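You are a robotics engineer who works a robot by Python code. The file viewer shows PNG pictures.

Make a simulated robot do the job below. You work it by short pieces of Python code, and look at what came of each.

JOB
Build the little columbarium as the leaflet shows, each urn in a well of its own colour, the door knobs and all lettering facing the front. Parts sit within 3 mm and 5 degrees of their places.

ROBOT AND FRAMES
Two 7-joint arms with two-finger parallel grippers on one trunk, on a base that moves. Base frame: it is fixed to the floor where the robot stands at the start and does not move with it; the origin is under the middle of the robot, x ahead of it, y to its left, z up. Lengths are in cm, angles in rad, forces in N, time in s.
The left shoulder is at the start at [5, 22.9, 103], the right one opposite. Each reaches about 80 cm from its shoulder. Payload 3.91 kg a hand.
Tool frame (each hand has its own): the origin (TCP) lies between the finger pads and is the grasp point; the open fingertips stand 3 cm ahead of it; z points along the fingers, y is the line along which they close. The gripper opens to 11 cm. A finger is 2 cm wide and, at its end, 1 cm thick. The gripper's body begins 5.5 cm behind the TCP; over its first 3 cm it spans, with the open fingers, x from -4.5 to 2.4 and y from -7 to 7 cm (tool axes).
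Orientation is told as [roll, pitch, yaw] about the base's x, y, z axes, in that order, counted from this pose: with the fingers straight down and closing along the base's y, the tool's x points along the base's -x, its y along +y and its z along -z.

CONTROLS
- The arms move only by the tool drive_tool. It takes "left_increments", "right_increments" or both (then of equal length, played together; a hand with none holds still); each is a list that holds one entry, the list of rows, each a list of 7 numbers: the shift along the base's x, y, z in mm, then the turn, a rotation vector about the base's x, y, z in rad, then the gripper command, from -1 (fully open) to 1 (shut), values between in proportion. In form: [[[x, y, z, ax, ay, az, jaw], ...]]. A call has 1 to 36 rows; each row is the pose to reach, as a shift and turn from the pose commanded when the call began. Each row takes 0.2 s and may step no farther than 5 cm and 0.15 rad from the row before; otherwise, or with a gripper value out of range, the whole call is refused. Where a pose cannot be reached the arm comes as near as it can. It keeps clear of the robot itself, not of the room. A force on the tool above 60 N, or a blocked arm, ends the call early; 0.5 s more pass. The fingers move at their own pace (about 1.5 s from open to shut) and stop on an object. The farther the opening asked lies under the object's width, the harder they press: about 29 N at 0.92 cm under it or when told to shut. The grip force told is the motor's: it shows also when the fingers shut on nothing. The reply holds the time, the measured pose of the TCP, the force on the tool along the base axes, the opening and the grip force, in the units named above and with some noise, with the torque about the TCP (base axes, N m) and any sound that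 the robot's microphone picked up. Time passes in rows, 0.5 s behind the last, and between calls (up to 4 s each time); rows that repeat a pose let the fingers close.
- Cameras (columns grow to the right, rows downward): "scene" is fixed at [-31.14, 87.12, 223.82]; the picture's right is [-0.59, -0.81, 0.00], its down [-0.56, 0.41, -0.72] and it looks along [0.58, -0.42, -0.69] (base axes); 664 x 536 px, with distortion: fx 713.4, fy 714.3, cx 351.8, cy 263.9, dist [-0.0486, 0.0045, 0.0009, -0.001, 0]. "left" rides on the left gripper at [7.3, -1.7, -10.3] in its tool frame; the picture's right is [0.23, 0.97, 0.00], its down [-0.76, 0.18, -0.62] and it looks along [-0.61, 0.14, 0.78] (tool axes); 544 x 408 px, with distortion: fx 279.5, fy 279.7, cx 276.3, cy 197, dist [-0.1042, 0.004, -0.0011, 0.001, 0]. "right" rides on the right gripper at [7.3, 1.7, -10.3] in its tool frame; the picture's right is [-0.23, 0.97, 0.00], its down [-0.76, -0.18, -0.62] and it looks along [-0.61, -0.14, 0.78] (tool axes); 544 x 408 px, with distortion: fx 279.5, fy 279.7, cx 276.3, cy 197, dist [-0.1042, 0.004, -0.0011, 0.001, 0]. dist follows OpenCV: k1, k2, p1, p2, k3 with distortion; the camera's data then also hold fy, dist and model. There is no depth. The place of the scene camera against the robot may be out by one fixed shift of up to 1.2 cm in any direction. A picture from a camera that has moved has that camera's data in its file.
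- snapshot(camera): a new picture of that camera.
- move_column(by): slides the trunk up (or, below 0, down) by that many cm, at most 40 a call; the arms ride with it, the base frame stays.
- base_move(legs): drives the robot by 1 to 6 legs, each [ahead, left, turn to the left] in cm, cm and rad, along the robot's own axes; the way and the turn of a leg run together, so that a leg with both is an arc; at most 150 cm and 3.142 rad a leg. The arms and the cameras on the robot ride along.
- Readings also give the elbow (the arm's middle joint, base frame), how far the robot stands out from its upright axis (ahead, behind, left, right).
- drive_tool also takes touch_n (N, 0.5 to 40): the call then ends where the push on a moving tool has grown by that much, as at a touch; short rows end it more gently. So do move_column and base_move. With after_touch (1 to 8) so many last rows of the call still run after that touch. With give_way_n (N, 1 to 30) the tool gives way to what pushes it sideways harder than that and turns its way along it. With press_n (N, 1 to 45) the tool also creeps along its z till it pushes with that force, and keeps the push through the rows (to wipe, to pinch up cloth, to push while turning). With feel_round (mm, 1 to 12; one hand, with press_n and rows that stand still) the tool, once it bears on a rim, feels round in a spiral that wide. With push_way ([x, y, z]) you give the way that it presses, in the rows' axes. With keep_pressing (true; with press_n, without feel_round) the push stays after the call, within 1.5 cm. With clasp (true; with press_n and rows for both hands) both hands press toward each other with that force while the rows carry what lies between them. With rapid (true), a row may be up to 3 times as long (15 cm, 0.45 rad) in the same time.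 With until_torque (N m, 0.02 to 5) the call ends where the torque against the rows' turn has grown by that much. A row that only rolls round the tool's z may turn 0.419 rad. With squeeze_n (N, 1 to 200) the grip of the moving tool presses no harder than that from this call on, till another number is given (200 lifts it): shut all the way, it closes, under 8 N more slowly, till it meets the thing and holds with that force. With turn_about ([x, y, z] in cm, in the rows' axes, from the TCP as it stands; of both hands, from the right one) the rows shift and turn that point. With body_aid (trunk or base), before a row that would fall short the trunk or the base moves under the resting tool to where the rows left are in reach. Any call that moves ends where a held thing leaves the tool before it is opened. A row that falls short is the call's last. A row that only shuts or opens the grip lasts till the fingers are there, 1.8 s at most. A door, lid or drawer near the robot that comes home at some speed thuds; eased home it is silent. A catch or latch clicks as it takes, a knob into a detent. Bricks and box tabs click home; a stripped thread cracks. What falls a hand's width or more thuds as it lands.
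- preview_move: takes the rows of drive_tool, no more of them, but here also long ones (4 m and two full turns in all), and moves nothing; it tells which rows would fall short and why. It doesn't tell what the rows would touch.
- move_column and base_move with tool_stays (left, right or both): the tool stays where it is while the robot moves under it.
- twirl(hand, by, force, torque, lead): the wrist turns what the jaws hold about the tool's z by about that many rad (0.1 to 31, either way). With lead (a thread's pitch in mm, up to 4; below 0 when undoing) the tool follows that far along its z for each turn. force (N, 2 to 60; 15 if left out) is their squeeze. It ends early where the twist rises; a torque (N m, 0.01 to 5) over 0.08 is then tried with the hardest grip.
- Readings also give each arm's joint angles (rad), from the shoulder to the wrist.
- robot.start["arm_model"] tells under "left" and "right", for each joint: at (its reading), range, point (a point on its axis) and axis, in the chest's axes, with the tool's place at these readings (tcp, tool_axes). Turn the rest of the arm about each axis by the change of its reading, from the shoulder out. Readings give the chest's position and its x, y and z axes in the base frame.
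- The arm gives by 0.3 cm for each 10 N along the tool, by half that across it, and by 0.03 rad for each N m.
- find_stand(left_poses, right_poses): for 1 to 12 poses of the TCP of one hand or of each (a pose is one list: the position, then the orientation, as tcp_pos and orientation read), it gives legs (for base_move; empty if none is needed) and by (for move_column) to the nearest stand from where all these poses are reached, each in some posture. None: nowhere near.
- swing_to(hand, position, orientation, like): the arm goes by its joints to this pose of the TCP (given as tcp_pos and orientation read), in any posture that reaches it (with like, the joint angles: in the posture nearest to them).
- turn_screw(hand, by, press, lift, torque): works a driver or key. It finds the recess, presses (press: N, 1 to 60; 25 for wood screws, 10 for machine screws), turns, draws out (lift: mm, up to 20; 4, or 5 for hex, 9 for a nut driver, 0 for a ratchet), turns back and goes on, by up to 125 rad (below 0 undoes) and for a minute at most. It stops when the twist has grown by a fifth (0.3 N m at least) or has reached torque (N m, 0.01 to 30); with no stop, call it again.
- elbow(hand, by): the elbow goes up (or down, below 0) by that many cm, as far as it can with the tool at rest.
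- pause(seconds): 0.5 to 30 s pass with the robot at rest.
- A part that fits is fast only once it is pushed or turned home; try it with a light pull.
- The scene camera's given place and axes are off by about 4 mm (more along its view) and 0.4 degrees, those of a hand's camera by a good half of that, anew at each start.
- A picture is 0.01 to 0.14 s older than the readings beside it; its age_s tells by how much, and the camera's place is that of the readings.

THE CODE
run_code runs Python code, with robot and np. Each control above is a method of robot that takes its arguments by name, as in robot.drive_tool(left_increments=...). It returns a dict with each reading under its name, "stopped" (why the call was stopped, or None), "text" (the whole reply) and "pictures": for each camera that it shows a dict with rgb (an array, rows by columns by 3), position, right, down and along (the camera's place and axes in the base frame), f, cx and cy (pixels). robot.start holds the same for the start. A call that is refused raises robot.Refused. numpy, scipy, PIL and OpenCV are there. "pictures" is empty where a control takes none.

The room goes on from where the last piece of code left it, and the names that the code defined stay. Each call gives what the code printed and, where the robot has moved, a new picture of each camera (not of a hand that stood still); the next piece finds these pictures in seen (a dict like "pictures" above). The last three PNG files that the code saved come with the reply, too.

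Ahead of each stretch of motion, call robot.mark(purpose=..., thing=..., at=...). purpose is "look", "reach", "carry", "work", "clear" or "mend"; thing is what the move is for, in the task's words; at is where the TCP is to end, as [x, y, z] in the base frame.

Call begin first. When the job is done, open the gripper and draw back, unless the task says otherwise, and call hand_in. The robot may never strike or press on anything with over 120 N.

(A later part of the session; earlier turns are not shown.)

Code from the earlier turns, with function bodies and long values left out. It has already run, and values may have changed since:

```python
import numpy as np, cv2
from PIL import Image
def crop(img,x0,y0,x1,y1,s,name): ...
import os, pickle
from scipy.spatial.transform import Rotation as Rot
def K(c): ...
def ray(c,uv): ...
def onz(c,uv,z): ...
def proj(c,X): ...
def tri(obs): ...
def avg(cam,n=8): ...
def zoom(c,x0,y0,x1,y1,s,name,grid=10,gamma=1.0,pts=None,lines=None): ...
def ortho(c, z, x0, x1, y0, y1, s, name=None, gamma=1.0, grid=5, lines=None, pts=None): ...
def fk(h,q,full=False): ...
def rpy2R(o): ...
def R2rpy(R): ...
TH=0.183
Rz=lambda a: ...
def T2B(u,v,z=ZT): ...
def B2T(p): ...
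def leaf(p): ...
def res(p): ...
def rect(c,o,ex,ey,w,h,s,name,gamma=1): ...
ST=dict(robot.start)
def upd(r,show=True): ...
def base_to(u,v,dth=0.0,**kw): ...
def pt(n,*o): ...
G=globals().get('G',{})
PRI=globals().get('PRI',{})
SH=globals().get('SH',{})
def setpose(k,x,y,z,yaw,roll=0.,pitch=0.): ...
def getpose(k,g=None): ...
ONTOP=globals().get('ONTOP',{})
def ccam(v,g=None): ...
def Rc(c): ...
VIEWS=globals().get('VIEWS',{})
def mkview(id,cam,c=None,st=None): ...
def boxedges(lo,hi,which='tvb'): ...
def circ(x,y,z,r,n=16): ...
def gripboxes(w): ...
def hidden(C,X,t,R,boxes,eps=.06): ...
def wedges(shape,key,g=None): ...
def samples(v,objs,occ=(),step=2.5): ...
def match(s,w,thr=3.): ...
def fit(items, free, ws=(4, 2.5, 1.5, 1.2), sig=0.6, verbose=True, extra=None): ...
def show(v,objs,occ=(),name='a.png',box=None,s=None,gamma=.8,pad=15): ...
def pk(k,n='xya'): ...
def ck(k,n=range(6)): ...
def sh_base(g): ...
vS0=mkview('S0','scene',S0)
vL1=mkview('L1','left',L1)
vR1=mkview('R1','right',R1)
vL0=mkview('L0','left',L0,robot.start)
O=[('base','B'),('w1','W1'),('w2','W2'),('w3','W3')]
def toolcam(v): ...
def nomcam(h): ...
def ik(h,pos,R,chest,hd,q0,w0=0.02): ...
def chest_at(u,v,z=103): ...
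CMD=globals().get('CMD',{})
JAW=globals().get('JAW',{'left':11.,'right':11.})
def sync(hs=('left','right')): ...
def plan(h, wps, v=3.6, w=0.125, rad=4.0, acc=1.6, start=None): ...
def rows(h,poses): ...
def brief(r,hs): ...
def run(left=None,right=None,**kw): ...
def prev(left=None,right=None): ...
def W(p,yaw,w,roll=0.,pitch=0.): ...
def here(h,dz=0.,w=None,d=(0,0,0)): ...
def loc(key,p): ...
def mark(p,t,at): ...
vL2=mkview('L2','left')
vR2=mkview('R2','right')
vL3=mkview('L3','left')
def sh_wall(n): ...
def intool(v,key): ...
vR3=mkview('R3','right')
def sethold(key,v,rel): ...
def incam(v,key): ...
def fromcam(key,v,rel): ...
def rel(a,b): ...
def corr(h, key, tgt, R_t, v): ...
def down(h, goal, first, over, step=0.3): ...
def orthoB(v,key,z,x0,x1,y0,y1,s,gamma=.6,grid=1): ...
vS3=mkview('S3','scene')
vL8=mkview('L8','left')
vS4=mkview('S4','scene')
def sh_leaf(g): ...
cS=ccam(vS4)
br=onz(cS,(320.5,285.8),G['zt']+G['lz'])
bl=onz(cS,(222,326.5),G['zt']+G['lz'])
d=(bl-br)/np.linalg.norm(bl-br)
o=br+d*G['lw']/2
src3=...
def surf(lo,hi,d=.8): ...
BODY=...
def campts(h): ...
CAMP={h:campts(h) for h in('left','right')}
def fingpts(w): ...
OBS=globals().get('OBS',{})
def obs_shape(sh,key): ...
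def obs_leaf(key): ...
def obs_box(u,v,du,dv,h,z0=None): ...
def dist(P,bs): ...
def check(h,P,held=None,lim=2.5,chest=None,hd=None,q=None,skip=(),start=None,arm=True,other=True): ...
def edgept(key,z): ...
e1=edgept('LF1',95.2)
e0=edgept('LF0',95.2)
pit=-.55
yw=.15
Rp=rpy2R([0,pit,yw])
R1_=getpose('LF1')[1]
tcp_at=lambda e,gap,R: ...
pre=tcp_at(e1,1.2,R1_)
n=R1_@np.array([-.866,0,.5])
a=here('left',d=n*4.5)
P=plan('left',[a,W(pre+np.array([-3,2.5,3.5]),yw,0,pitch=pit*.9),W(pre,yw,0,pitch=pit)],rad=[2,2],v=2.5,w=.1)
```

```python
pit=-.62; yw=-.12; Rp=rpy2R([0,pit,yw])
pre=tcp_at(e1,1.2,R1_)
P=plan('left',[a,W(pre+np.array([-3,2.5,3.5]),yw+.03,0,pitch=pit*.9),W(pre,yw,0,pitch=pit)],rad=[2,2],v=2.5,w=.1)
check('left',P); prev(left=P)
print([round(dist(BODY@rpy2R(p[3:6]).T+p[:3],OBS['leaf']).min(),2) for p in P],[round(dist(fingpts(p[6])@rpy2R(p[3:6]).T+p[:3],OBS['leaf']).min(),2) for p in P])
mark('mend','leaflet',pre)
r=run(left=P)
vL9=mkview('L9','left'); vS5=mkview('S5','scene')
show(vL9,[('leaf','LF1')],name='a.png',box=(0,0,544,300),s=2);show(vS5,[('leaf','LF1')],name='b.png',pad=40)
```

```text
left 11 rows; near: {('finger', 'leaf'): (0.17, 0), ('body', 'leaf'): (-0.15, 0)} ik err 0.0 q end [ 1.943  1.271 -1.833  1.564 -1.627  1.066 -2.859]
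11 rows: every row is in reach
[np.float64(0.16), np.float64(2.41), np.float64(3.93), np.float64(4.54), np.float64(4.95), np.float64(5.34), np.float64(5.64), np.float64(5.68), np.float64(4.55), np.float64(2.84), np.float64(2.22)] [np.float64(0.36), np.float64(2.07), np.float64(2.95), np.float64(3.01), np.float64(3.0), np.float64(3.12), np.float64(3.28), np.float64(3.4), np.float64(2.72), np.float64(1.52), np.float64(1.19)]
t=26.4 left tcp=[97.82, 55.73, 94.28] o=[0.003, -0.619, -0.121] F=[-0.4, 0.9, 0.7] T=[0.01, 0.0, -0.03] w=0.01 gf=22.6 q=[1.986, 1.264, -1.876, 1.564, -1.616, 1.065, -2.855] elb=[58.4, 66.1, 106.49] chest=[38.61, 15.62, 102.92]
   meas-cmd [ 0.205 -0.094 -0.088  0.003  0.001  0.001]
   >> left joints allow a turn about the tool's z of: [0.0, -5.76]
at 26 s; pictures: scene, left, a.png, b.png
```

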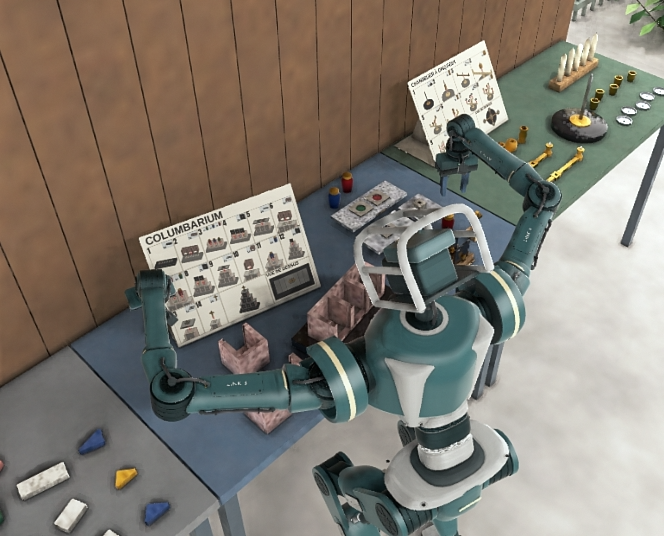

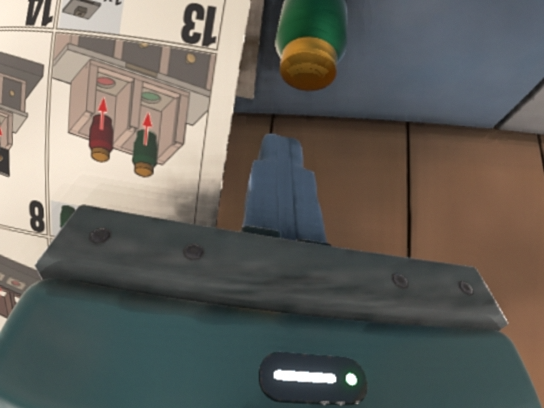

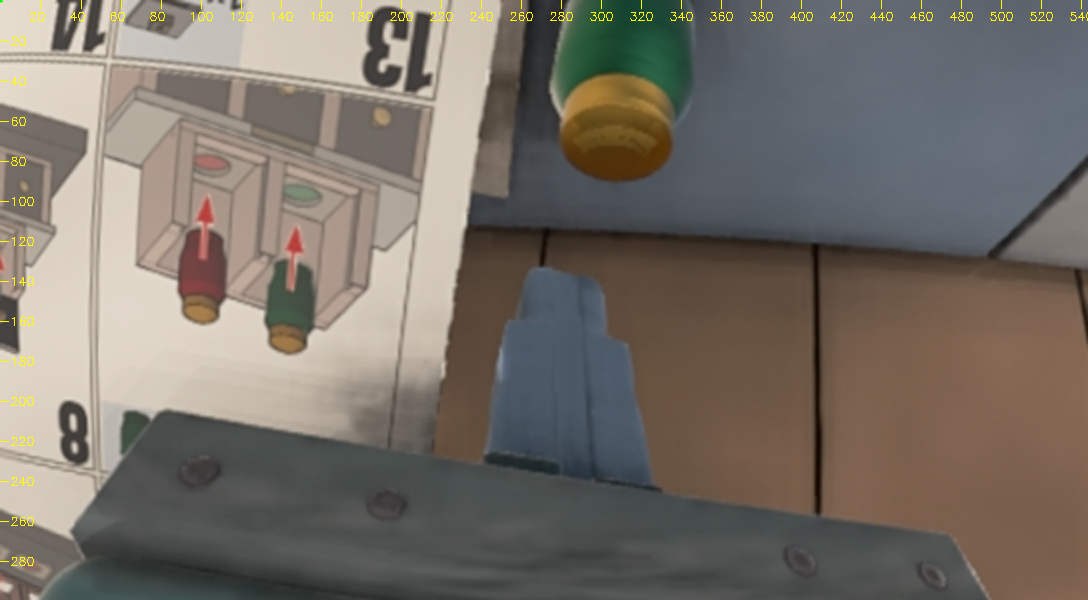

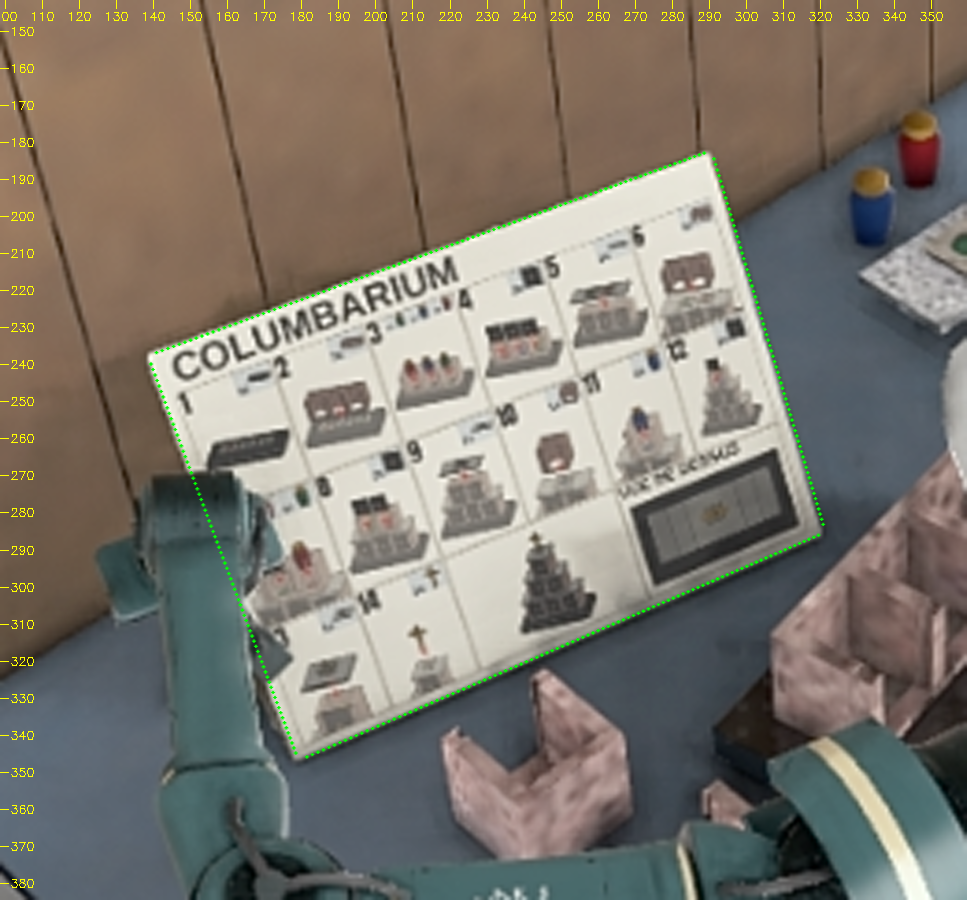

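```python
def arc(p0,hd0,hd1,L,ang,n):
    P=[];p=p0.copy()
    for i in range(n):
        hd=hd0+(hd1-hd0)*(i+.5)/n; p=p.copy(); p[:3]+=Rz(hd)@np.array([-np.sin(ang),-np.cos(ang),0])*L/n; p[5]+=(hd1-hd0)/n; P.append(p)
    return P
c0=here('left',d=-R1_[:,1]*.7); c1=here('left',d=-R1_[:,1]*1.35)
P=np.array([c0,c1]+arc(c1,G['LF1.a'],G['LF1.a']+.14,6,np.radians(48),9))
check('left',P,skip=('leaf',))
mark('mend','leaflet',P[-1])
r=run(left=P,touch_n=20)
vL10=mkview('L10','left'); vS6=mkview('S6','scene')
zoom(vS6,120,160,350,370,5,'b.png',gamma=.8); zoom(vL9,265,20,355,100,10,'a.png',gamma=.7)
```

```text
left 11 rows; near: {} ik err 0.0 q end [ 2.035  1.31  -1.885  1.884 -1.817  1.181 -2.414]
t=30.6 left tcp=[93.15, 50.49, 94.23] o=[-0.001, -0.623, 0.021] F=[0.1, 1.1, 0.1] T=[0.0, -0.01, 0.01] w=0.01 gf=22.6 q=[2.012, 1.311, -1.864, 1.88, -1.824, 1.18, -2.416] elb=[56.94, 66.72, 106.55] chest=[38.6, 15.63, 102.92]
   meas-cmd [ 0.074  0.034 -0.138 -0.001 -0.003  0.   ]
   >> left joints allow a turn about the tool's z of: [0.524, -5.411]
at 31 s; pictures: scene, left, b.png, a.png
```

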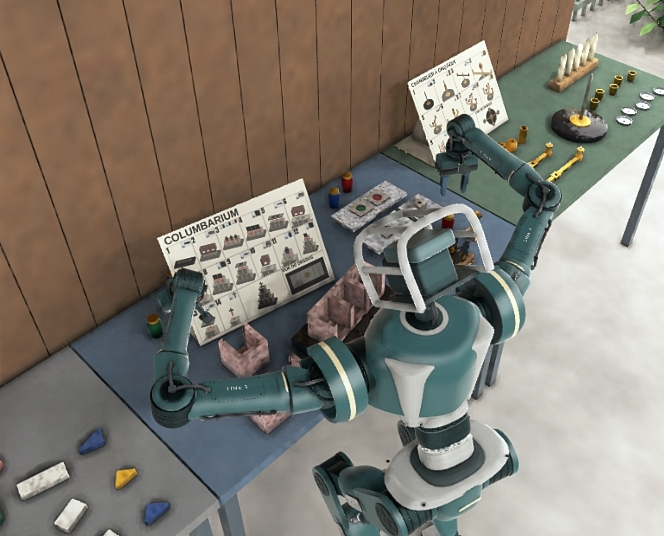

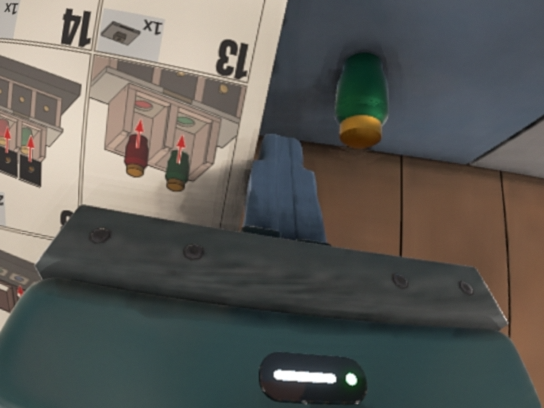

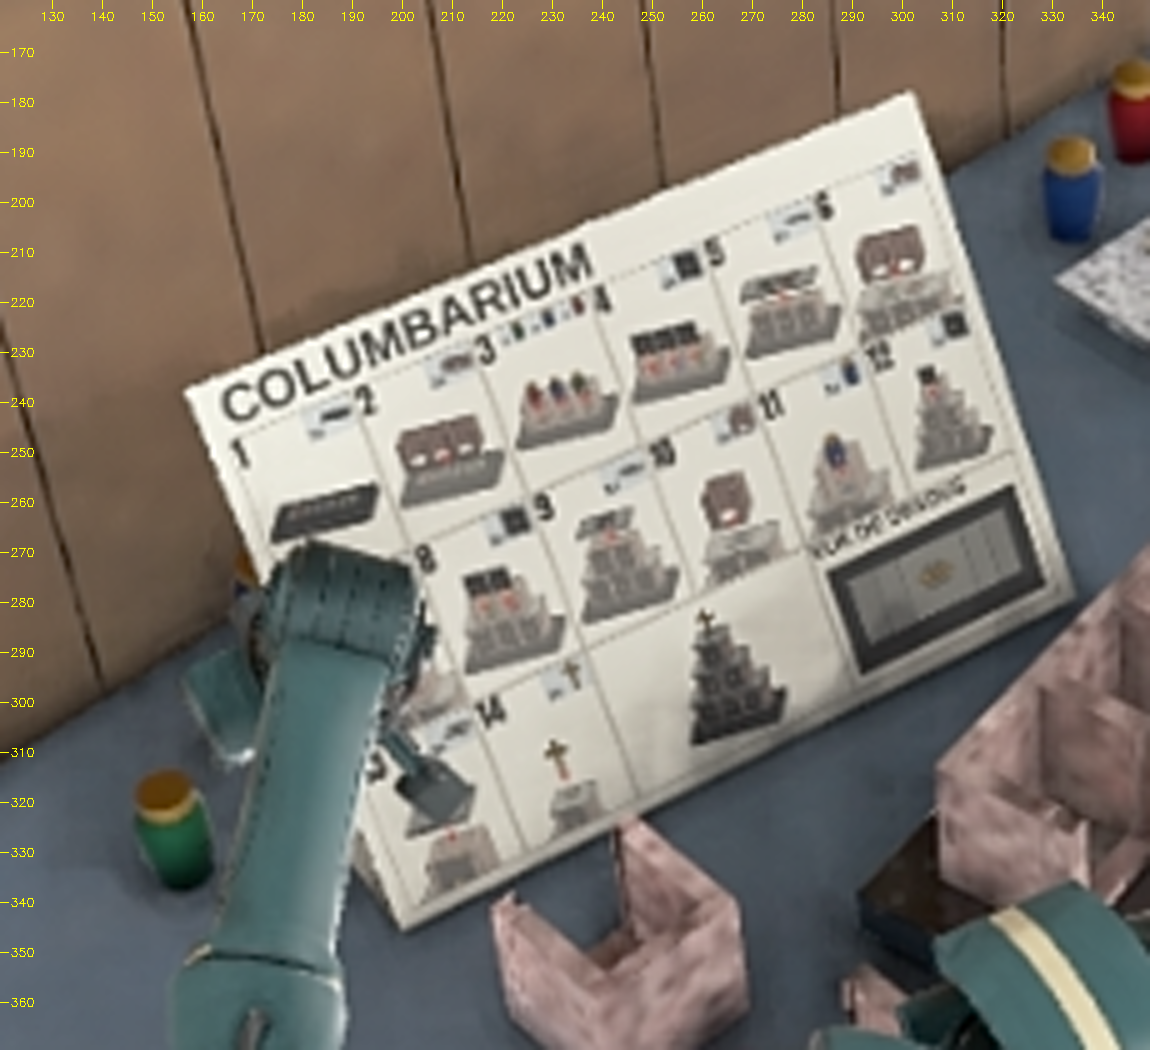

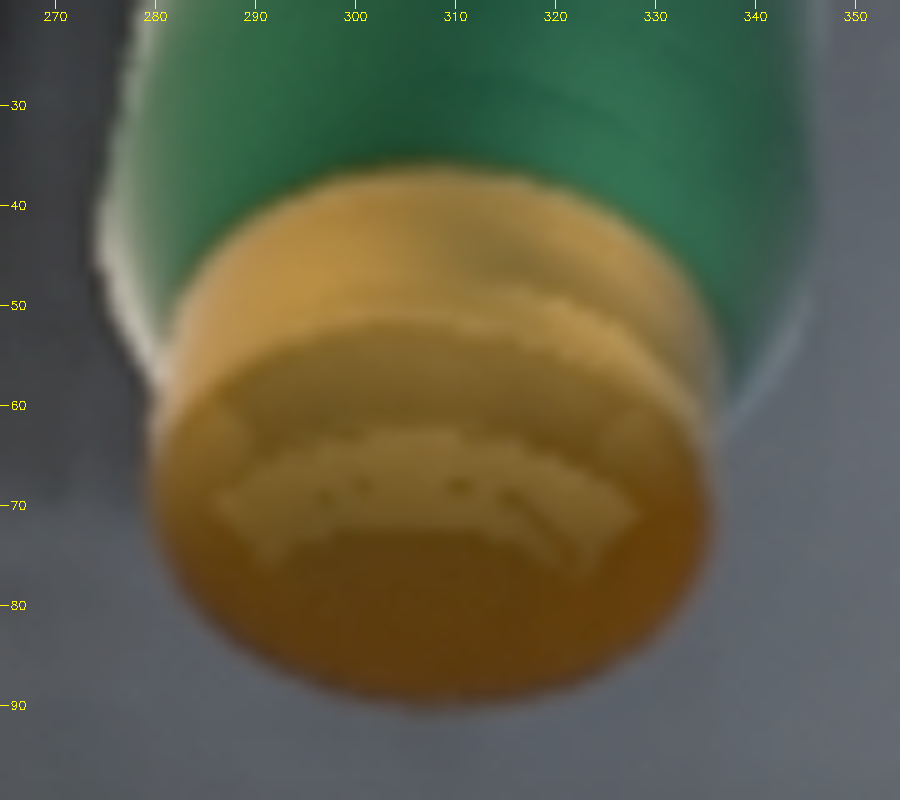

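```python
def fitleaf(key,v,br,bl,more=()):
    cS=ccam(v); ONTOP[key]=ONTOP['B']
    br=onz(cS,br,G['zt']+G['lz']); bl=onz(cS,bl,G['zt']+G['lz']); d=(bl-br)/np.linalg.norm(bl-br); o=(br+bl)/2
    setpose(key,o[0],o[1],0,np.arctan2(-d[0],d[1]))
    fit([(x,[('leaf',key)],O) for x in (v,)+tuple(more)],pk(key),ws=(4,3,2))
    for k in('LF0',key):
        print(k,B2T(getpose(k)[0]),round(G[k+'.a']-TH,3),'centre',B2T(loc(k,(9,0,0))),'front left',B2T(loc(k,(0,21,0))),'front right',B2T(loc(k,(0,-21,0))),'back left',B2T(loc(k,(G['lback'],21,0))),'back right',B2T(loc(k,(G['lback'],-21,0))))
vS6['mask']=[[(160,265),(205,265),(215,325),(192,335),(160,335)]]
fitleaf('LF2',vS6,(334.5,279),(200.7,346),(vL10,))
e2=edgept('LF2',95.2); print('edge in tool',(e2-vL10['tcp'])@vL10['Rt'])
print('base corners',[B2T(loc('B',(7,y,0))) for y in(15,-15)])
```

```text
LF2.x=86.556(0.042) LF2.y=27.977(0.020) LF2.a=-0.003(0.003)
S6/LF2 n=171 med=0.21 | L10/LF2 n=33 med=0.12
LF0 [30.095 11.953 82.076] 0.001 centre [39.095 11.965 82.076] front left [30.068 32.953 82.076] front right [30.122 -9.047 82.076] back left [49.368 32.978 82.076] back right [49.422 -9.022 82.076]
LF2 [31.744 15.153 82.076] -0.186 centre [40.589 13.489 82.076] front left [35.628 35.791 82.076] front right [27.86  -5.484 82.076] back left [54.595 32.222 82.076] back right [46.827 -9.054 82.076]
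edge in tool [-1.316 -1.444 -0.125]
base corners [array([19.27 , 19.342, 82.076]), array([ 24.566, -10.187,  82.076])]
at 31 s; pictures: none, as the robot has not moved
```

```python
def quad(v,key):
    E=wedges('leaf',key); return proj(ccam(v),[E[0,0],E[0,1],E[1,1],E[1,0]]).astype(np.float32)
qs=[quad(vS0,'LF0'),quad(vS5,'LF1'),quad(vS6,'LF2')]
for u in range(60,28,-2):
    s=''
    for v in range(36,-26,-2):
        pts=proj(cS,[T2B(u,v+dv,z) for dv in(-1.,1.) for z in(82.5,88)])
        s+='#' if all(cv2.pointPolygonTest(q,(float(p[0]),float(p[1])),False)>0 for q in qs for p in pts) else '.'
    print(u,s)
print('v from 36 to -24')
print('blue lid',B2T(onz(cS,(171,272.8),G['zt']+6.1)))
zoom(vS6,150,255,200,305,16,'a.png',gamma=.8,grid=5)
```

```text
60 .......#####################...
58 .......####################....
56 .......####################....
54 ......####################.....
52 ......###################......
50 ......###################......
48 .....###################.......
46 .....##################........
44 .....##################........
42 ....##################.........
40 ....#################..........
38 ....#################..........
36 .....###############...........
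34 .........###########...........
32 .............######............
30 ...............................
v from 36 to -24
blue lid [57.47  28.04  88.176]
at 31 s; pictures: a.png
```

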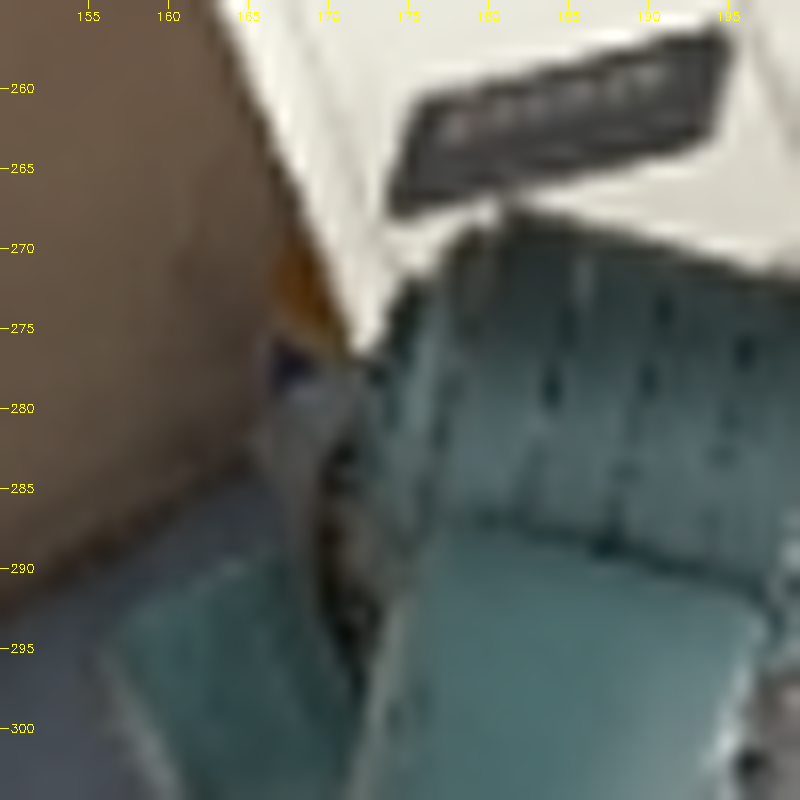

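```python
OBS['leaf']=obs_leaf('LF2'); OBS['blueL']=obs_box(57.5,28,1.8,1.8,6.3)
P=np.array(arc(here('left'),G['LF2.a'],G['LF2.a']+.07,4.2,np.radians(62),7))
check('left',P,skip=('leaf',))
mark('mend','leaflet',P[-1])
r=run(left=P,touch_n=20)
vL11=mkview('L11','left'); vS7=mkview('S7','scene')
zoom(vS7,120,160,350,370,5,'b.png',gamma=.8)
```

```text
left 7 rows; near: {} ik err 0.0 q end [ 2.04   1.349 -1.857  2.057 -1.885  1.282 -2.219]
t=33.3 left tcp=[89.58, 48.52, 94.32] o=[-0.004, -0.625, 0.093] F=[-0.4, 0.9, -0.4] T=[0.01, -0.01, 0.04] w=0.01 gf=22.7 q=[2.026, 1.349, -1.843, 2.054, -1.89, 1.279, -2.22] elb=[55.76, 66.99, 106.16] chest=[38.6, 15.63, 102.92]
   meas-cmd [ 0.146  0.153 -0.048 -0.003 -0.005  0.001]
   >> left joints allow a turn about the tool's z of: [0.698, -5.236]
at 33 s; pictures: scene, left, b.png
```

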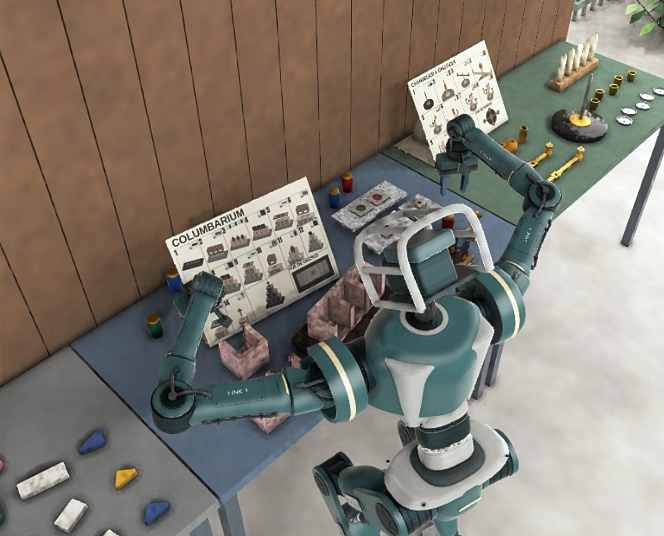

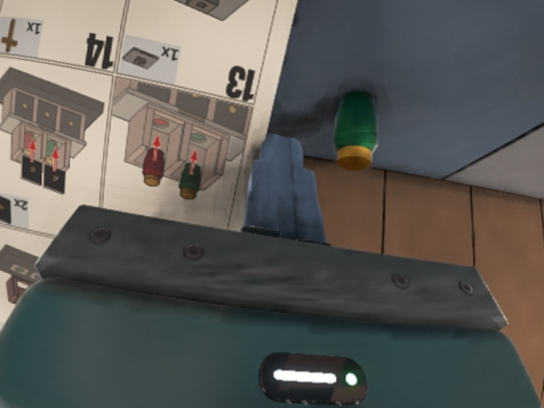

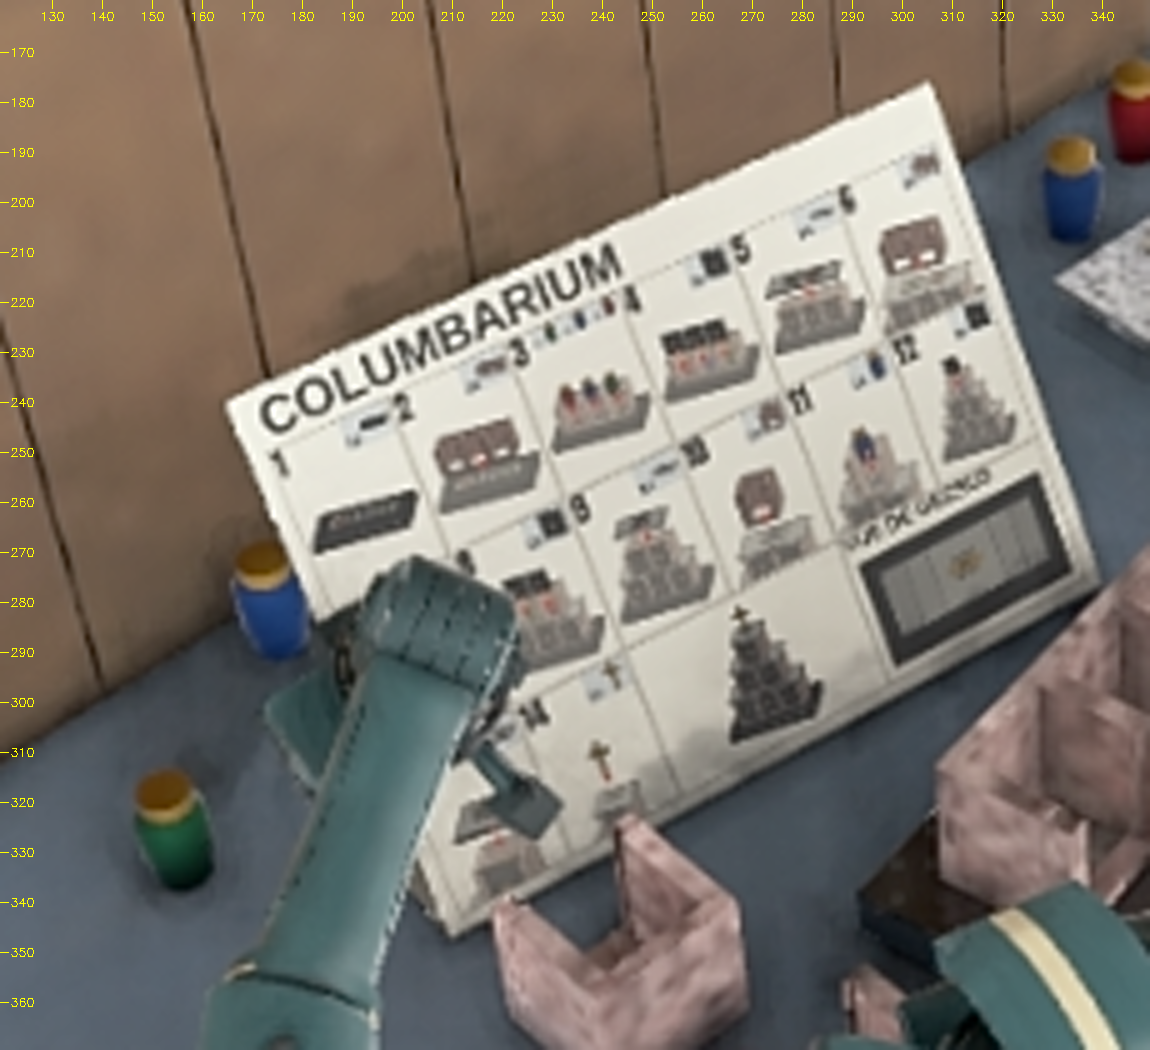

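```python
vS7['mask']=[[(175,280),(200,268),(228,280),(228,325),(205,335),(175,320)]]
fitleaf('LF3',vS7,(339.5,276.5),(210,347),(vL11,)); OBS['leaf']=obs_leaf('LF3')
G.update(ur0=1.3,ur1=1.75,ur2=1.78,ur3=1.42,ur4=1.42,uz1=2.6,uz2=4.3,uz3=5.3,uz4=6.1,udome=.2)
def rings(g): return [(g['ur0'],0),((g['ur0']+g['ur1'])/2+.05,g['uz1']/2),(g['ur1'],g['uz1']),(g['ur2'],g['uz2']),(g['ur3'],g['uz3']),(g['ur4'],g['uz4']),(g['ur4']*.55,g['uz4']+g['udome']*.7),(.05,g['uz4']+g['udome'])]
AZ=np.arange(28)*2*np.pi/28
def urnpts(g): return np.array([[(r*1.004*np.cos(a),r*1.004*np.sin(a),z) for a in AZ] for r,z in rings(g)]).reshape(-1,3)
def urnshape(v,key,lidonly=False):
    c=ccam(v); t,R=getpose(key); X=urnpts(G); uv=proj(c,X@R.T+t).astype(np.float32)
    H=cv2.convexHull(uv,returnPoints=False).ravel(); pairs=[(a,b) for a,b in zip(H,np.roll(H,1)) if not(a//28<4<b//28 or b//28<4<a//28)]
    if lidonly: pairs=[(a,b) for a,b in pairs if a//28>=4 and b//28>=4]
    d=(c['position']-t)@R; az=np.arctan2(d[1],d[0])
    for j in range(28):
        if np.cos(AZ[j]+np.pi/28-az)>.15: pairs.append((4*28+j,4*28+(j+1)%28))
    pairs=np.array(pairs); n=f"urn@{v['id']}{key}"
    SH[n]=lambda g,pairs=pairs:(urnpts(g)[pairs],[]); return (n,key)
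def fiturn(vks,free,ws=(4,2.5,1.5,1.2),occ=(),more=(),lidonly=False):
    for i,w in enumerate(ws): S=fit([(v,[urnshape(v,k,lidonly)],occ) for v,k in vks]+list(more),free,ws=(w,),verbose=i==len(ws)-1)
ONTOP['Ug']=ONTOP['Ur']=ONTOP['B']
X=onz(ccam(vL8),(280.5,98),G['zt']+6.1); setpose('Ug',X[0],X[1],0,0)
X=onz(ccam(vR3),(274.5,101.5),G['zt']+6.1); setpose('Ur',X[0],X[1],0,0)
vks=[(v,'Ug') for v in(vL8,vL9,vL10,vL11)]
fiturn(vks,pk('Ug','xy'),ws=(4,3))
fiturn(vks,pk('Ug','xy')+'ur0 ur1 ur2 ur3 ur4 uz2 uz3 uz4'.split()+ck('L8')+ck('L9')+ck('L10')+ck('L11'),ws=(3,2,1.5,1.2))
fiturn([(vR3,'Ur')],pk('Ur','xy'))
ims=[]
for v,k in vks+[(vR3,'Ur')]:
    show(v,[urnshape(v,k)],name='t.png',pad=8,s=5); im=np.array(Image.open('t.png')); ims.append(np.pad(im,((0,560-min(560,im.shape[0])),(0,0),(0,0)))[:560])
os.remove('t.png'); Image.fromarray(np.hstack(ims)).save('a.png')
print(B2T(getpose('Ug')[0]),B2T(getpose('Ur')[0]))
```

```text
LF3.x=85.654(0.041) LF3.y=26.195(0.021) LF3.a=0.042(0.003)
S7/LF3 n=171 med=0.16 | L11/LF3 n=34 med=0.08
LF0 [30.095 11.953 82.076] 0.001 centre [39.095 11.965 82.076] front left [30.068 32.953 82.076] front right [30.122 -9.047 82.076] back left [49.368 32.978 82.076] back right [49.422 -9.022 82.076]
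LF3 [30.532 13.565 82.076] -0.141 centre [39.443 12.297 82.076] front left [33.49  34.356 82.076] front right [27.575 -7.226 82.076] back left [52.598 31.637 82.076] back right [46.682 -9.944 82.076]
Ug.x=97.130(0.025) Ug.y=56.207(0.016)
L8/Ug n=48 med=0.65 | L9/Ug n=30 med=1.35 | L10/Ug n=56 med=1.30 | L11/Ug n=52 med=1.61
Ug.x=97.078(0.075) Ug.y=56.263(0.044) ur0=1.318(0.083) ur1=1.889(0.029) ur2=1.895(0.038) ur3=1.426(0.034) ur4=1.395(0.054) uz2=4.792(0.281) uz3=5.537(0.072) uz4=6.494(0.080)
L8/Ug n=46 med=0.16 | L9/Ug n=68 med=0.16 | L10/Ug n=65 med=0.34 | L11/Ug n=54 med=0.32
Ur.x=84.060(0.032) Ur.y=-32.488(0.028)
R3/Ur n=48 med=0.25
[47.238 41.053 82.076] [ 18.286 -43.848  82.076]
at 33 s; pictures: a.png
```

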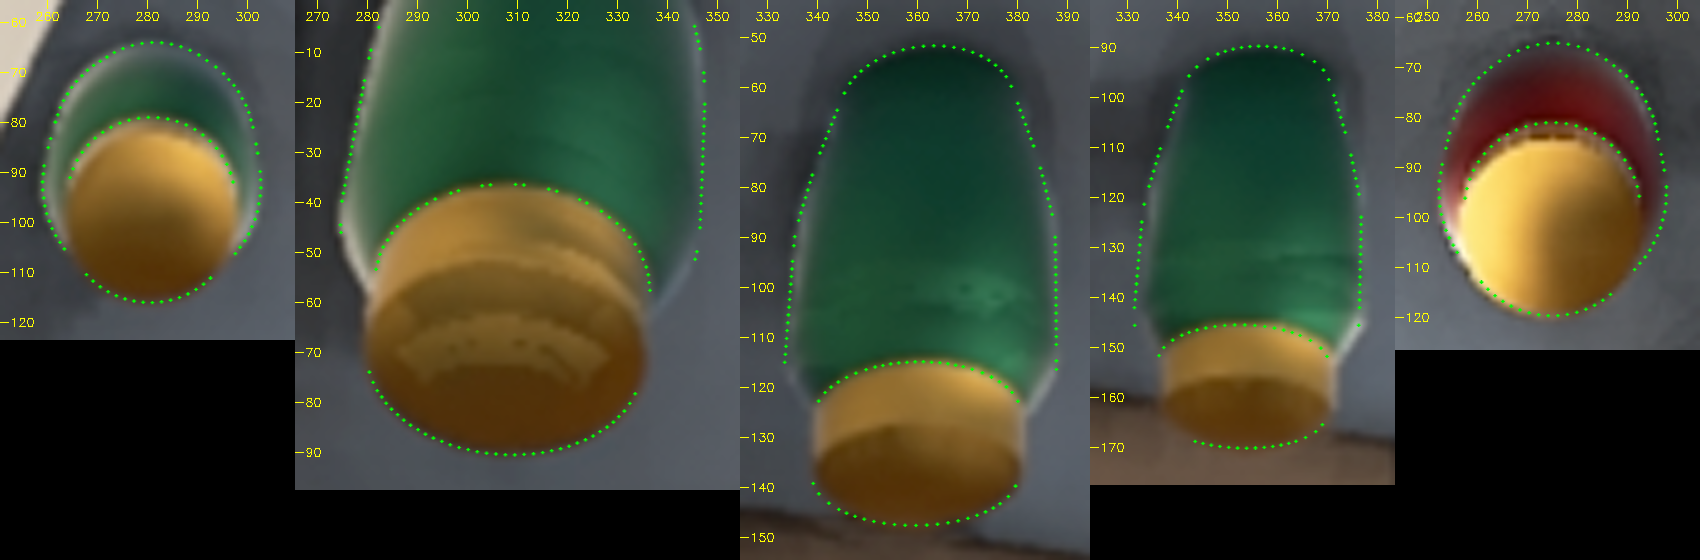

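```python
def rawmount(v): return (v['position']-v['tcp'])@v['Rt'], v['R0']@v['Rt']
MOUNT={}
for h in('left','right'):
    vs=[v for v in VIEWS.values() if v['cam']==h]; M=np.array([rawmount(v)[0] for v in vs]); print(h,len(vs),M.mean(0),M.std(0))
    Rm=Rot.from_matrix([rawmount(v)[1] for v in vs]); Rmean=Rm.mean(); print((Rm*Rmean.inv()).as_rotvec().std(0)); MOUNT[h]=(M.mean(0),Rmean.as_matrix())
# finger model, fitted in the camera's frame
def sh_fing(w):
    def f(g):
        E=[];B=[]
        for s in(1,-1):
            a=s*w/2; b=s*(w/2+g['ft1']); c=s*(w/2+g['ft2']); x=g['fx']
            E+=[((x,b,.4),(x,b,2.7)),((x,c,-3.8),(x,c,-.3)),((x,a+s*.15,g['fz']),(x,b-s*.15,g['fz'])),((-x,a,-3.8),(-x,a,2.7)),((x*.8,a,g['fz']),(-x*.8,a,g['fz'])),((x,b+s*.1,g['fs']),(x,c-s*.1,g['fs']))]
        return E,B
    return f
G.update(ft1=.95,ft2=1.45,fx=1.,fz=3.,fs=0.)
for h,vs in(('left',[vL0,vL1,vL2,vL3,vL8]),('right',[vR1,vR2,vR3])):
    its=[]
    for v in vs:
        u=dict(v); u.update(id=v['id']+'t',cam='scene' if False else h+'T',position=MOUNT[h][0],R0=MOUNT[h][1],tcp=np.array([1e3,0,0]),Rt=np.eye(3)); SH['f'+v['id']]=sh_fing(v['w']); its.append((u,[('f'+v['id'],'Z')]))
    for i in range(6): G[f'{h}T.{i}']=G[f'{h}.{i}']; PRI[f'{h}T.{i}']=(G[f'{h}.{i}'],.3 if i<3 else .0015)
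    setpose('Z',0,0,0,0)
    fit(its,ck(h+'T'),ws=(6,4,2.5,1.5)); print('camera in tool',ccam(its[0][0])['position'],'world-fit',MOUNT[h][0]+np.array([G[f'{h}.{i}'] for i in range(3)])@MOUNT[h][1])
    show(its[-2][0],its[-2][1],name=h[0]+'.png',box=(60,90,480,280),s=3)
```

```text
left 12 [  7.378  -1.67  -10.395] [0.108 0.095 0.078]
[0.001 0.001 0.001]
right 3 [  7.251   1.614 -10.275] [0.064 0.12  0.034]
[0.    0.001 0.   ]
leftT.0=-0.123(0.020) leftT.1=-0.084(0.023) leftT.2=0.184(0.021) leftT.3=0.004(0.001) leftT.4=0.004(0.001) leftT.5=-0.002(0.001)
L0t/Z n=149 med=0.67 | L1t/Z n=147 med=0.61 | L2t/Z n=158 med=0.72 | L3t/Z n=138 med=0.80 | L8t/Z n=133 med=0.53
camera in tool [  7.302  -1.778 -10.198] world-fit [  7.397  -1.848 -10.479]
rightT.0=0.291(0.020) rightT.1=-0.219(0.025) rightT.2=0.362(0.025) rightT.3=0.004(0.001) rightT.4=-0.001(0.001) rightT.5=0.002(0.001)
R1t/Z n=160 med=0.62 | R2t/Z n=164 med=0.64 | R3t/Z n=146 med=0.80
camera in tool [ 7.132  1.885 -9.856] world-fit [  7.17    1.836 -10.157]
at 33 s; pictures: l.png, r.png
```

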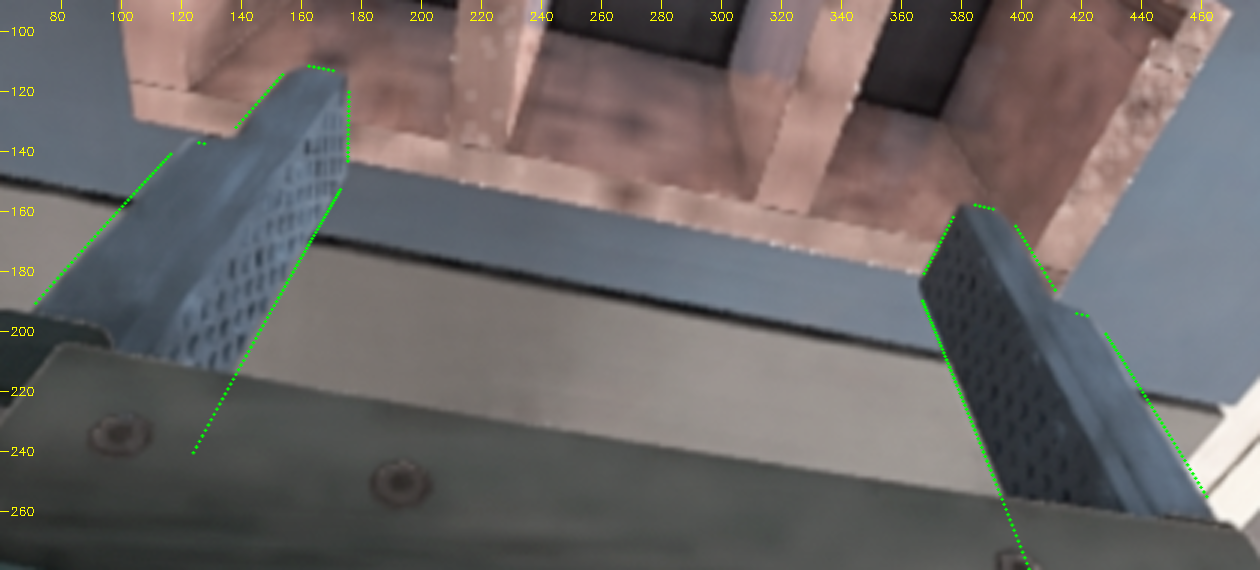

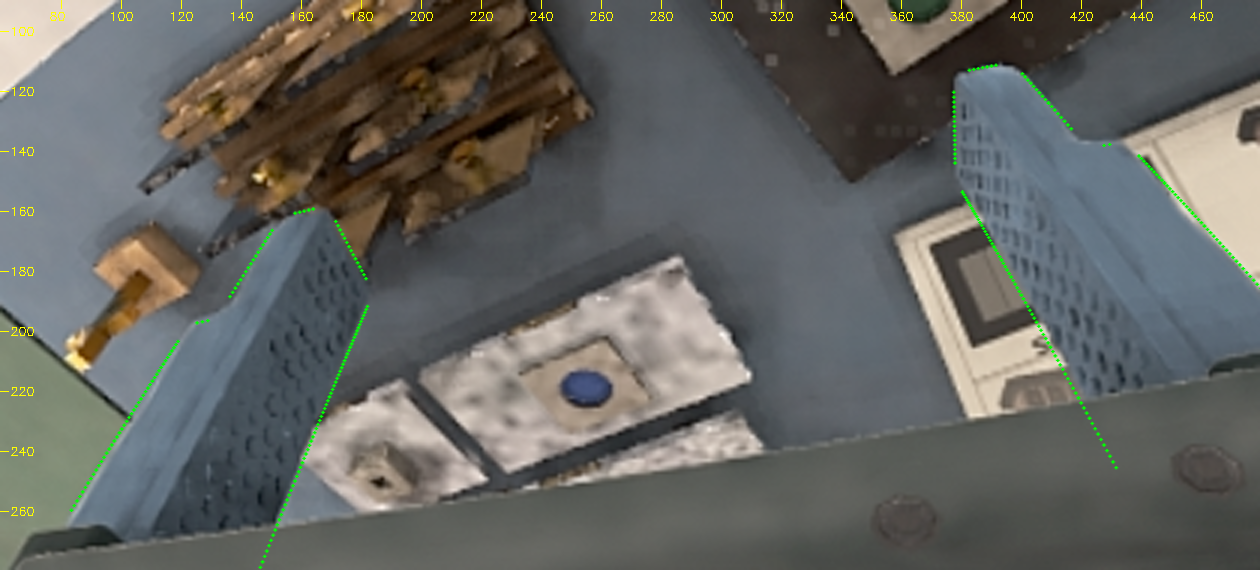

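```python
EFF={'left':np.array([7.30,-1.73,-10.29]),'right':np.array([7.13,1.87,-9.95])}
def vsync(v):
    # the tool's pose from the (corrected) camera pose
    h=v['cam']; c=ccam(v); Rt=v['R0'].T@MOUNT[h][1]; p=c['position']-Rt@EFF[h]
    o=R2rpy(Rt); o[2]+=2*np.pi*np.round((CMD[h][5]-o[2])/(2*np.pi)); d=np.r_[p,o]-CMD[h]; CMD[h]=np.r_[p,o]; v['tcp']=p; v['Rt']=Rt; return d
print(vsync(vL11),vsync(vR3))
ZG=5.68+3.0   # TCP above an urn's foot
ug=getpose('Ug')[0]+np.array([0,0,ZG+4])
OBS['green']=obs_box(*B2T(ug)[:2],1.9,1.9,6.6)
P=plan('left',[here('left',d=Rz(TH)@np.array([0,5.5,1.5]),w=2),W(ug+np.array([0,1,0]),.2,4.6,pitch=-.1),W(ug,.18,4.6)],rad=[3,2],v=2.5,w=.11)
check('left',P); prev(left=P)
print([round(dist(np.r_[BODY,CAMP['left']]@rpy2R(p[3:6]).T+p[:3],OBS['leaf']).min(),2) for p in P])
```

```text
[-0.063 -0.065  0.102 -0.003 -0.005  0.003] [-0.078  0.089  0.11  -0.004  0.001  0.004]
left 10 rows; near: {('finger', 'leaf'): (0.08, 0), ('body', 'leaf'): (0.92, 5)} ik err 0.0 q end [ 1.918  0.883 -1.837  0.975 -1.393  1.697 -2.803]
10 rows: every row is in reach
[np.float64(5.04), np.float64(5.54), np.float64(5.37), np.float64(3.41), np.float64(1.29), np.float64(1.13), np.float64(1.42), np.float64(1.59), np.float64(1.25), np.float64(0.99)]
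at 33 s; pictures: scene
```

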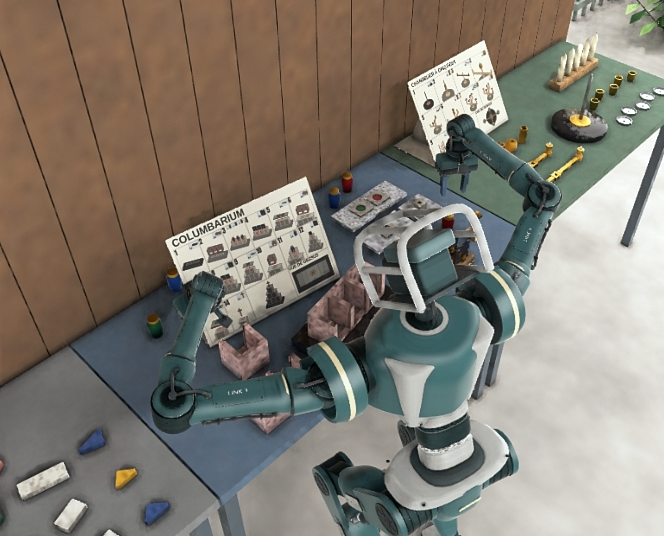

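```python
t=toolcam(vL1)
for uv in[(0,320),(30,283),(520,335),(543,365),(36,266),(506,326)]:
    d=ray(t,uv)[0]; print(uv,[ (t['position']+d*(x-t['position'][0])/d[0]).round(1) for x in(2.4,3.2)])
PL=plan('left',[here('left',d=Rz(TH)@np.array([0,7.5,1.]),w=2),W(ug+Rz(TH)@np.array([0,2,0]),.2,4.6,pitch=-.05),W(ug,.18,4.6)],rad=[3,1.5],v=2.5,w=.11)
ur=getpose('Ur')[0]+np.array([0,0,ZG+4])
PR=plan('right',[W(ur,-.35,4.6)],v=1.5)
check('left',PL);check('right',PR)
mark('reach','green and red urns',ug)
r=run(left=PL,right=PR)
vL12=mkview('L12','left');vR4=mkview('R4','right'); print(vsync(vL12),vsync(vR4))
fiturn([(vL12,'Ug')],pk('Ug','xy'));fiturn([(vR4,'Ur')],pk('Ur','xy'))
fiturn([(vR3,'Ur'),(vR4,'Ur')],pk('Ur','xyz'))
show(vL12,[urnshape(vL12,'Ug')],name='a.png',pad=60,s=4);show(vR4,[urnshape(vR4,'Ur')],name='b.png',pad=60,s=4)
```

```text
(0, 320) [array([ 2.4, -5.5, -8.7]), array([ 3.2, -4.9, -9. ])]
(30, 283) [array([ 2.4, -5.4, -7.9]), array([ 3.2, -4.8, -8.3])]
(520, 335) [array([ 2.4,  5.8, -7.8]), array([ 3.2,  4.6, -8.2])]
(543, 365) [array([ 2.4,  6.1, -8.7]), array([ 3.2,  4.9, -9. ])]
(36, 266) [array([ 2.4, -5.5, -7.5]), array([ 3.2, -4.9, -8. ])]
(506, 326) [array([ 2.4,  5.5, -7.6]), array([ 3.2,  4.3, -8. ])]
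left 10 rows; near: {('finger', 'leaf'): (0.12, 0), ('body', 'leaf'): (0.99, 9)} ik err 0.0 q end [ 1.918  0.883 -1.837  0.975 -1.393  1.697 -2.804]
right 6 rows; near: {('finger', 'cross'): (2.33, 4)} ik err 0.0 q end [ 2.081  1.066 -1.978  1.338 -1.349  1.67  -2.642]
t=36.2 left tcp=[97.3, 56.24, 94.63] o=[0.004, 0.001, 0.178] F=[0.8, -0.2, 0.7] T=[-0.01, 0.01, 0.01] w=4.61 gf=0.1 q=[1.932, 0.871, -1.876, 0.963, -1.372, 1.682, -2.812] elb=[67.48, 58.56, 109.88] chest=[38.6, 15.62, 102.92]
   meas-cmd [ 0.222 -0.023 -0.126  0.004  0.002 -0.002]
t=36.2 right tcp=[83.95, -32.45, 94.75] o=[0.002, -0.001, -0.346] F=[-0.7, 0.3, 0.0] T=[0.02, 0.04, -0.01] w=4.66 gf=0.0 q=[2.07, 1.066, -1.96, 1.333, -1.354, 1.679, -2.648] elb=[54.19, -34.97, 110.19] chest=[38.6, 15.62, 102.92]
   meas-cmd [-0.11   0.038 -0.006  0.002 -0.002  0.004]
   >> left joints allow a turn about the tool's z of: [0.175, -5.934]
   >> right joints allow a turn about the tool's z of: [5.585, -0.349]
[ 0.138 -0.181 -0.074  0.004 -0.    -0.003] [-0.122  0.025  0.276  0.    -0.     0.004]
Ug.x=97.125(0.021) Ug.y=56.330(0.021)
L12/Ug n=62 med=0.19
Ur.x=84.083(0.022) Ur.y=-32.483(0.022)
R4/Ur n=61 med=0.28
Ur.x=84.049(0.046) Ur.y=-32.467(0.034) Ur.z=0.092(0.144)
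R3/Ur n=49 med=0.25 | R4/Ur n=61 med=0.28
at 36 s; pictures: scene, right, left, a.png, b.png
```

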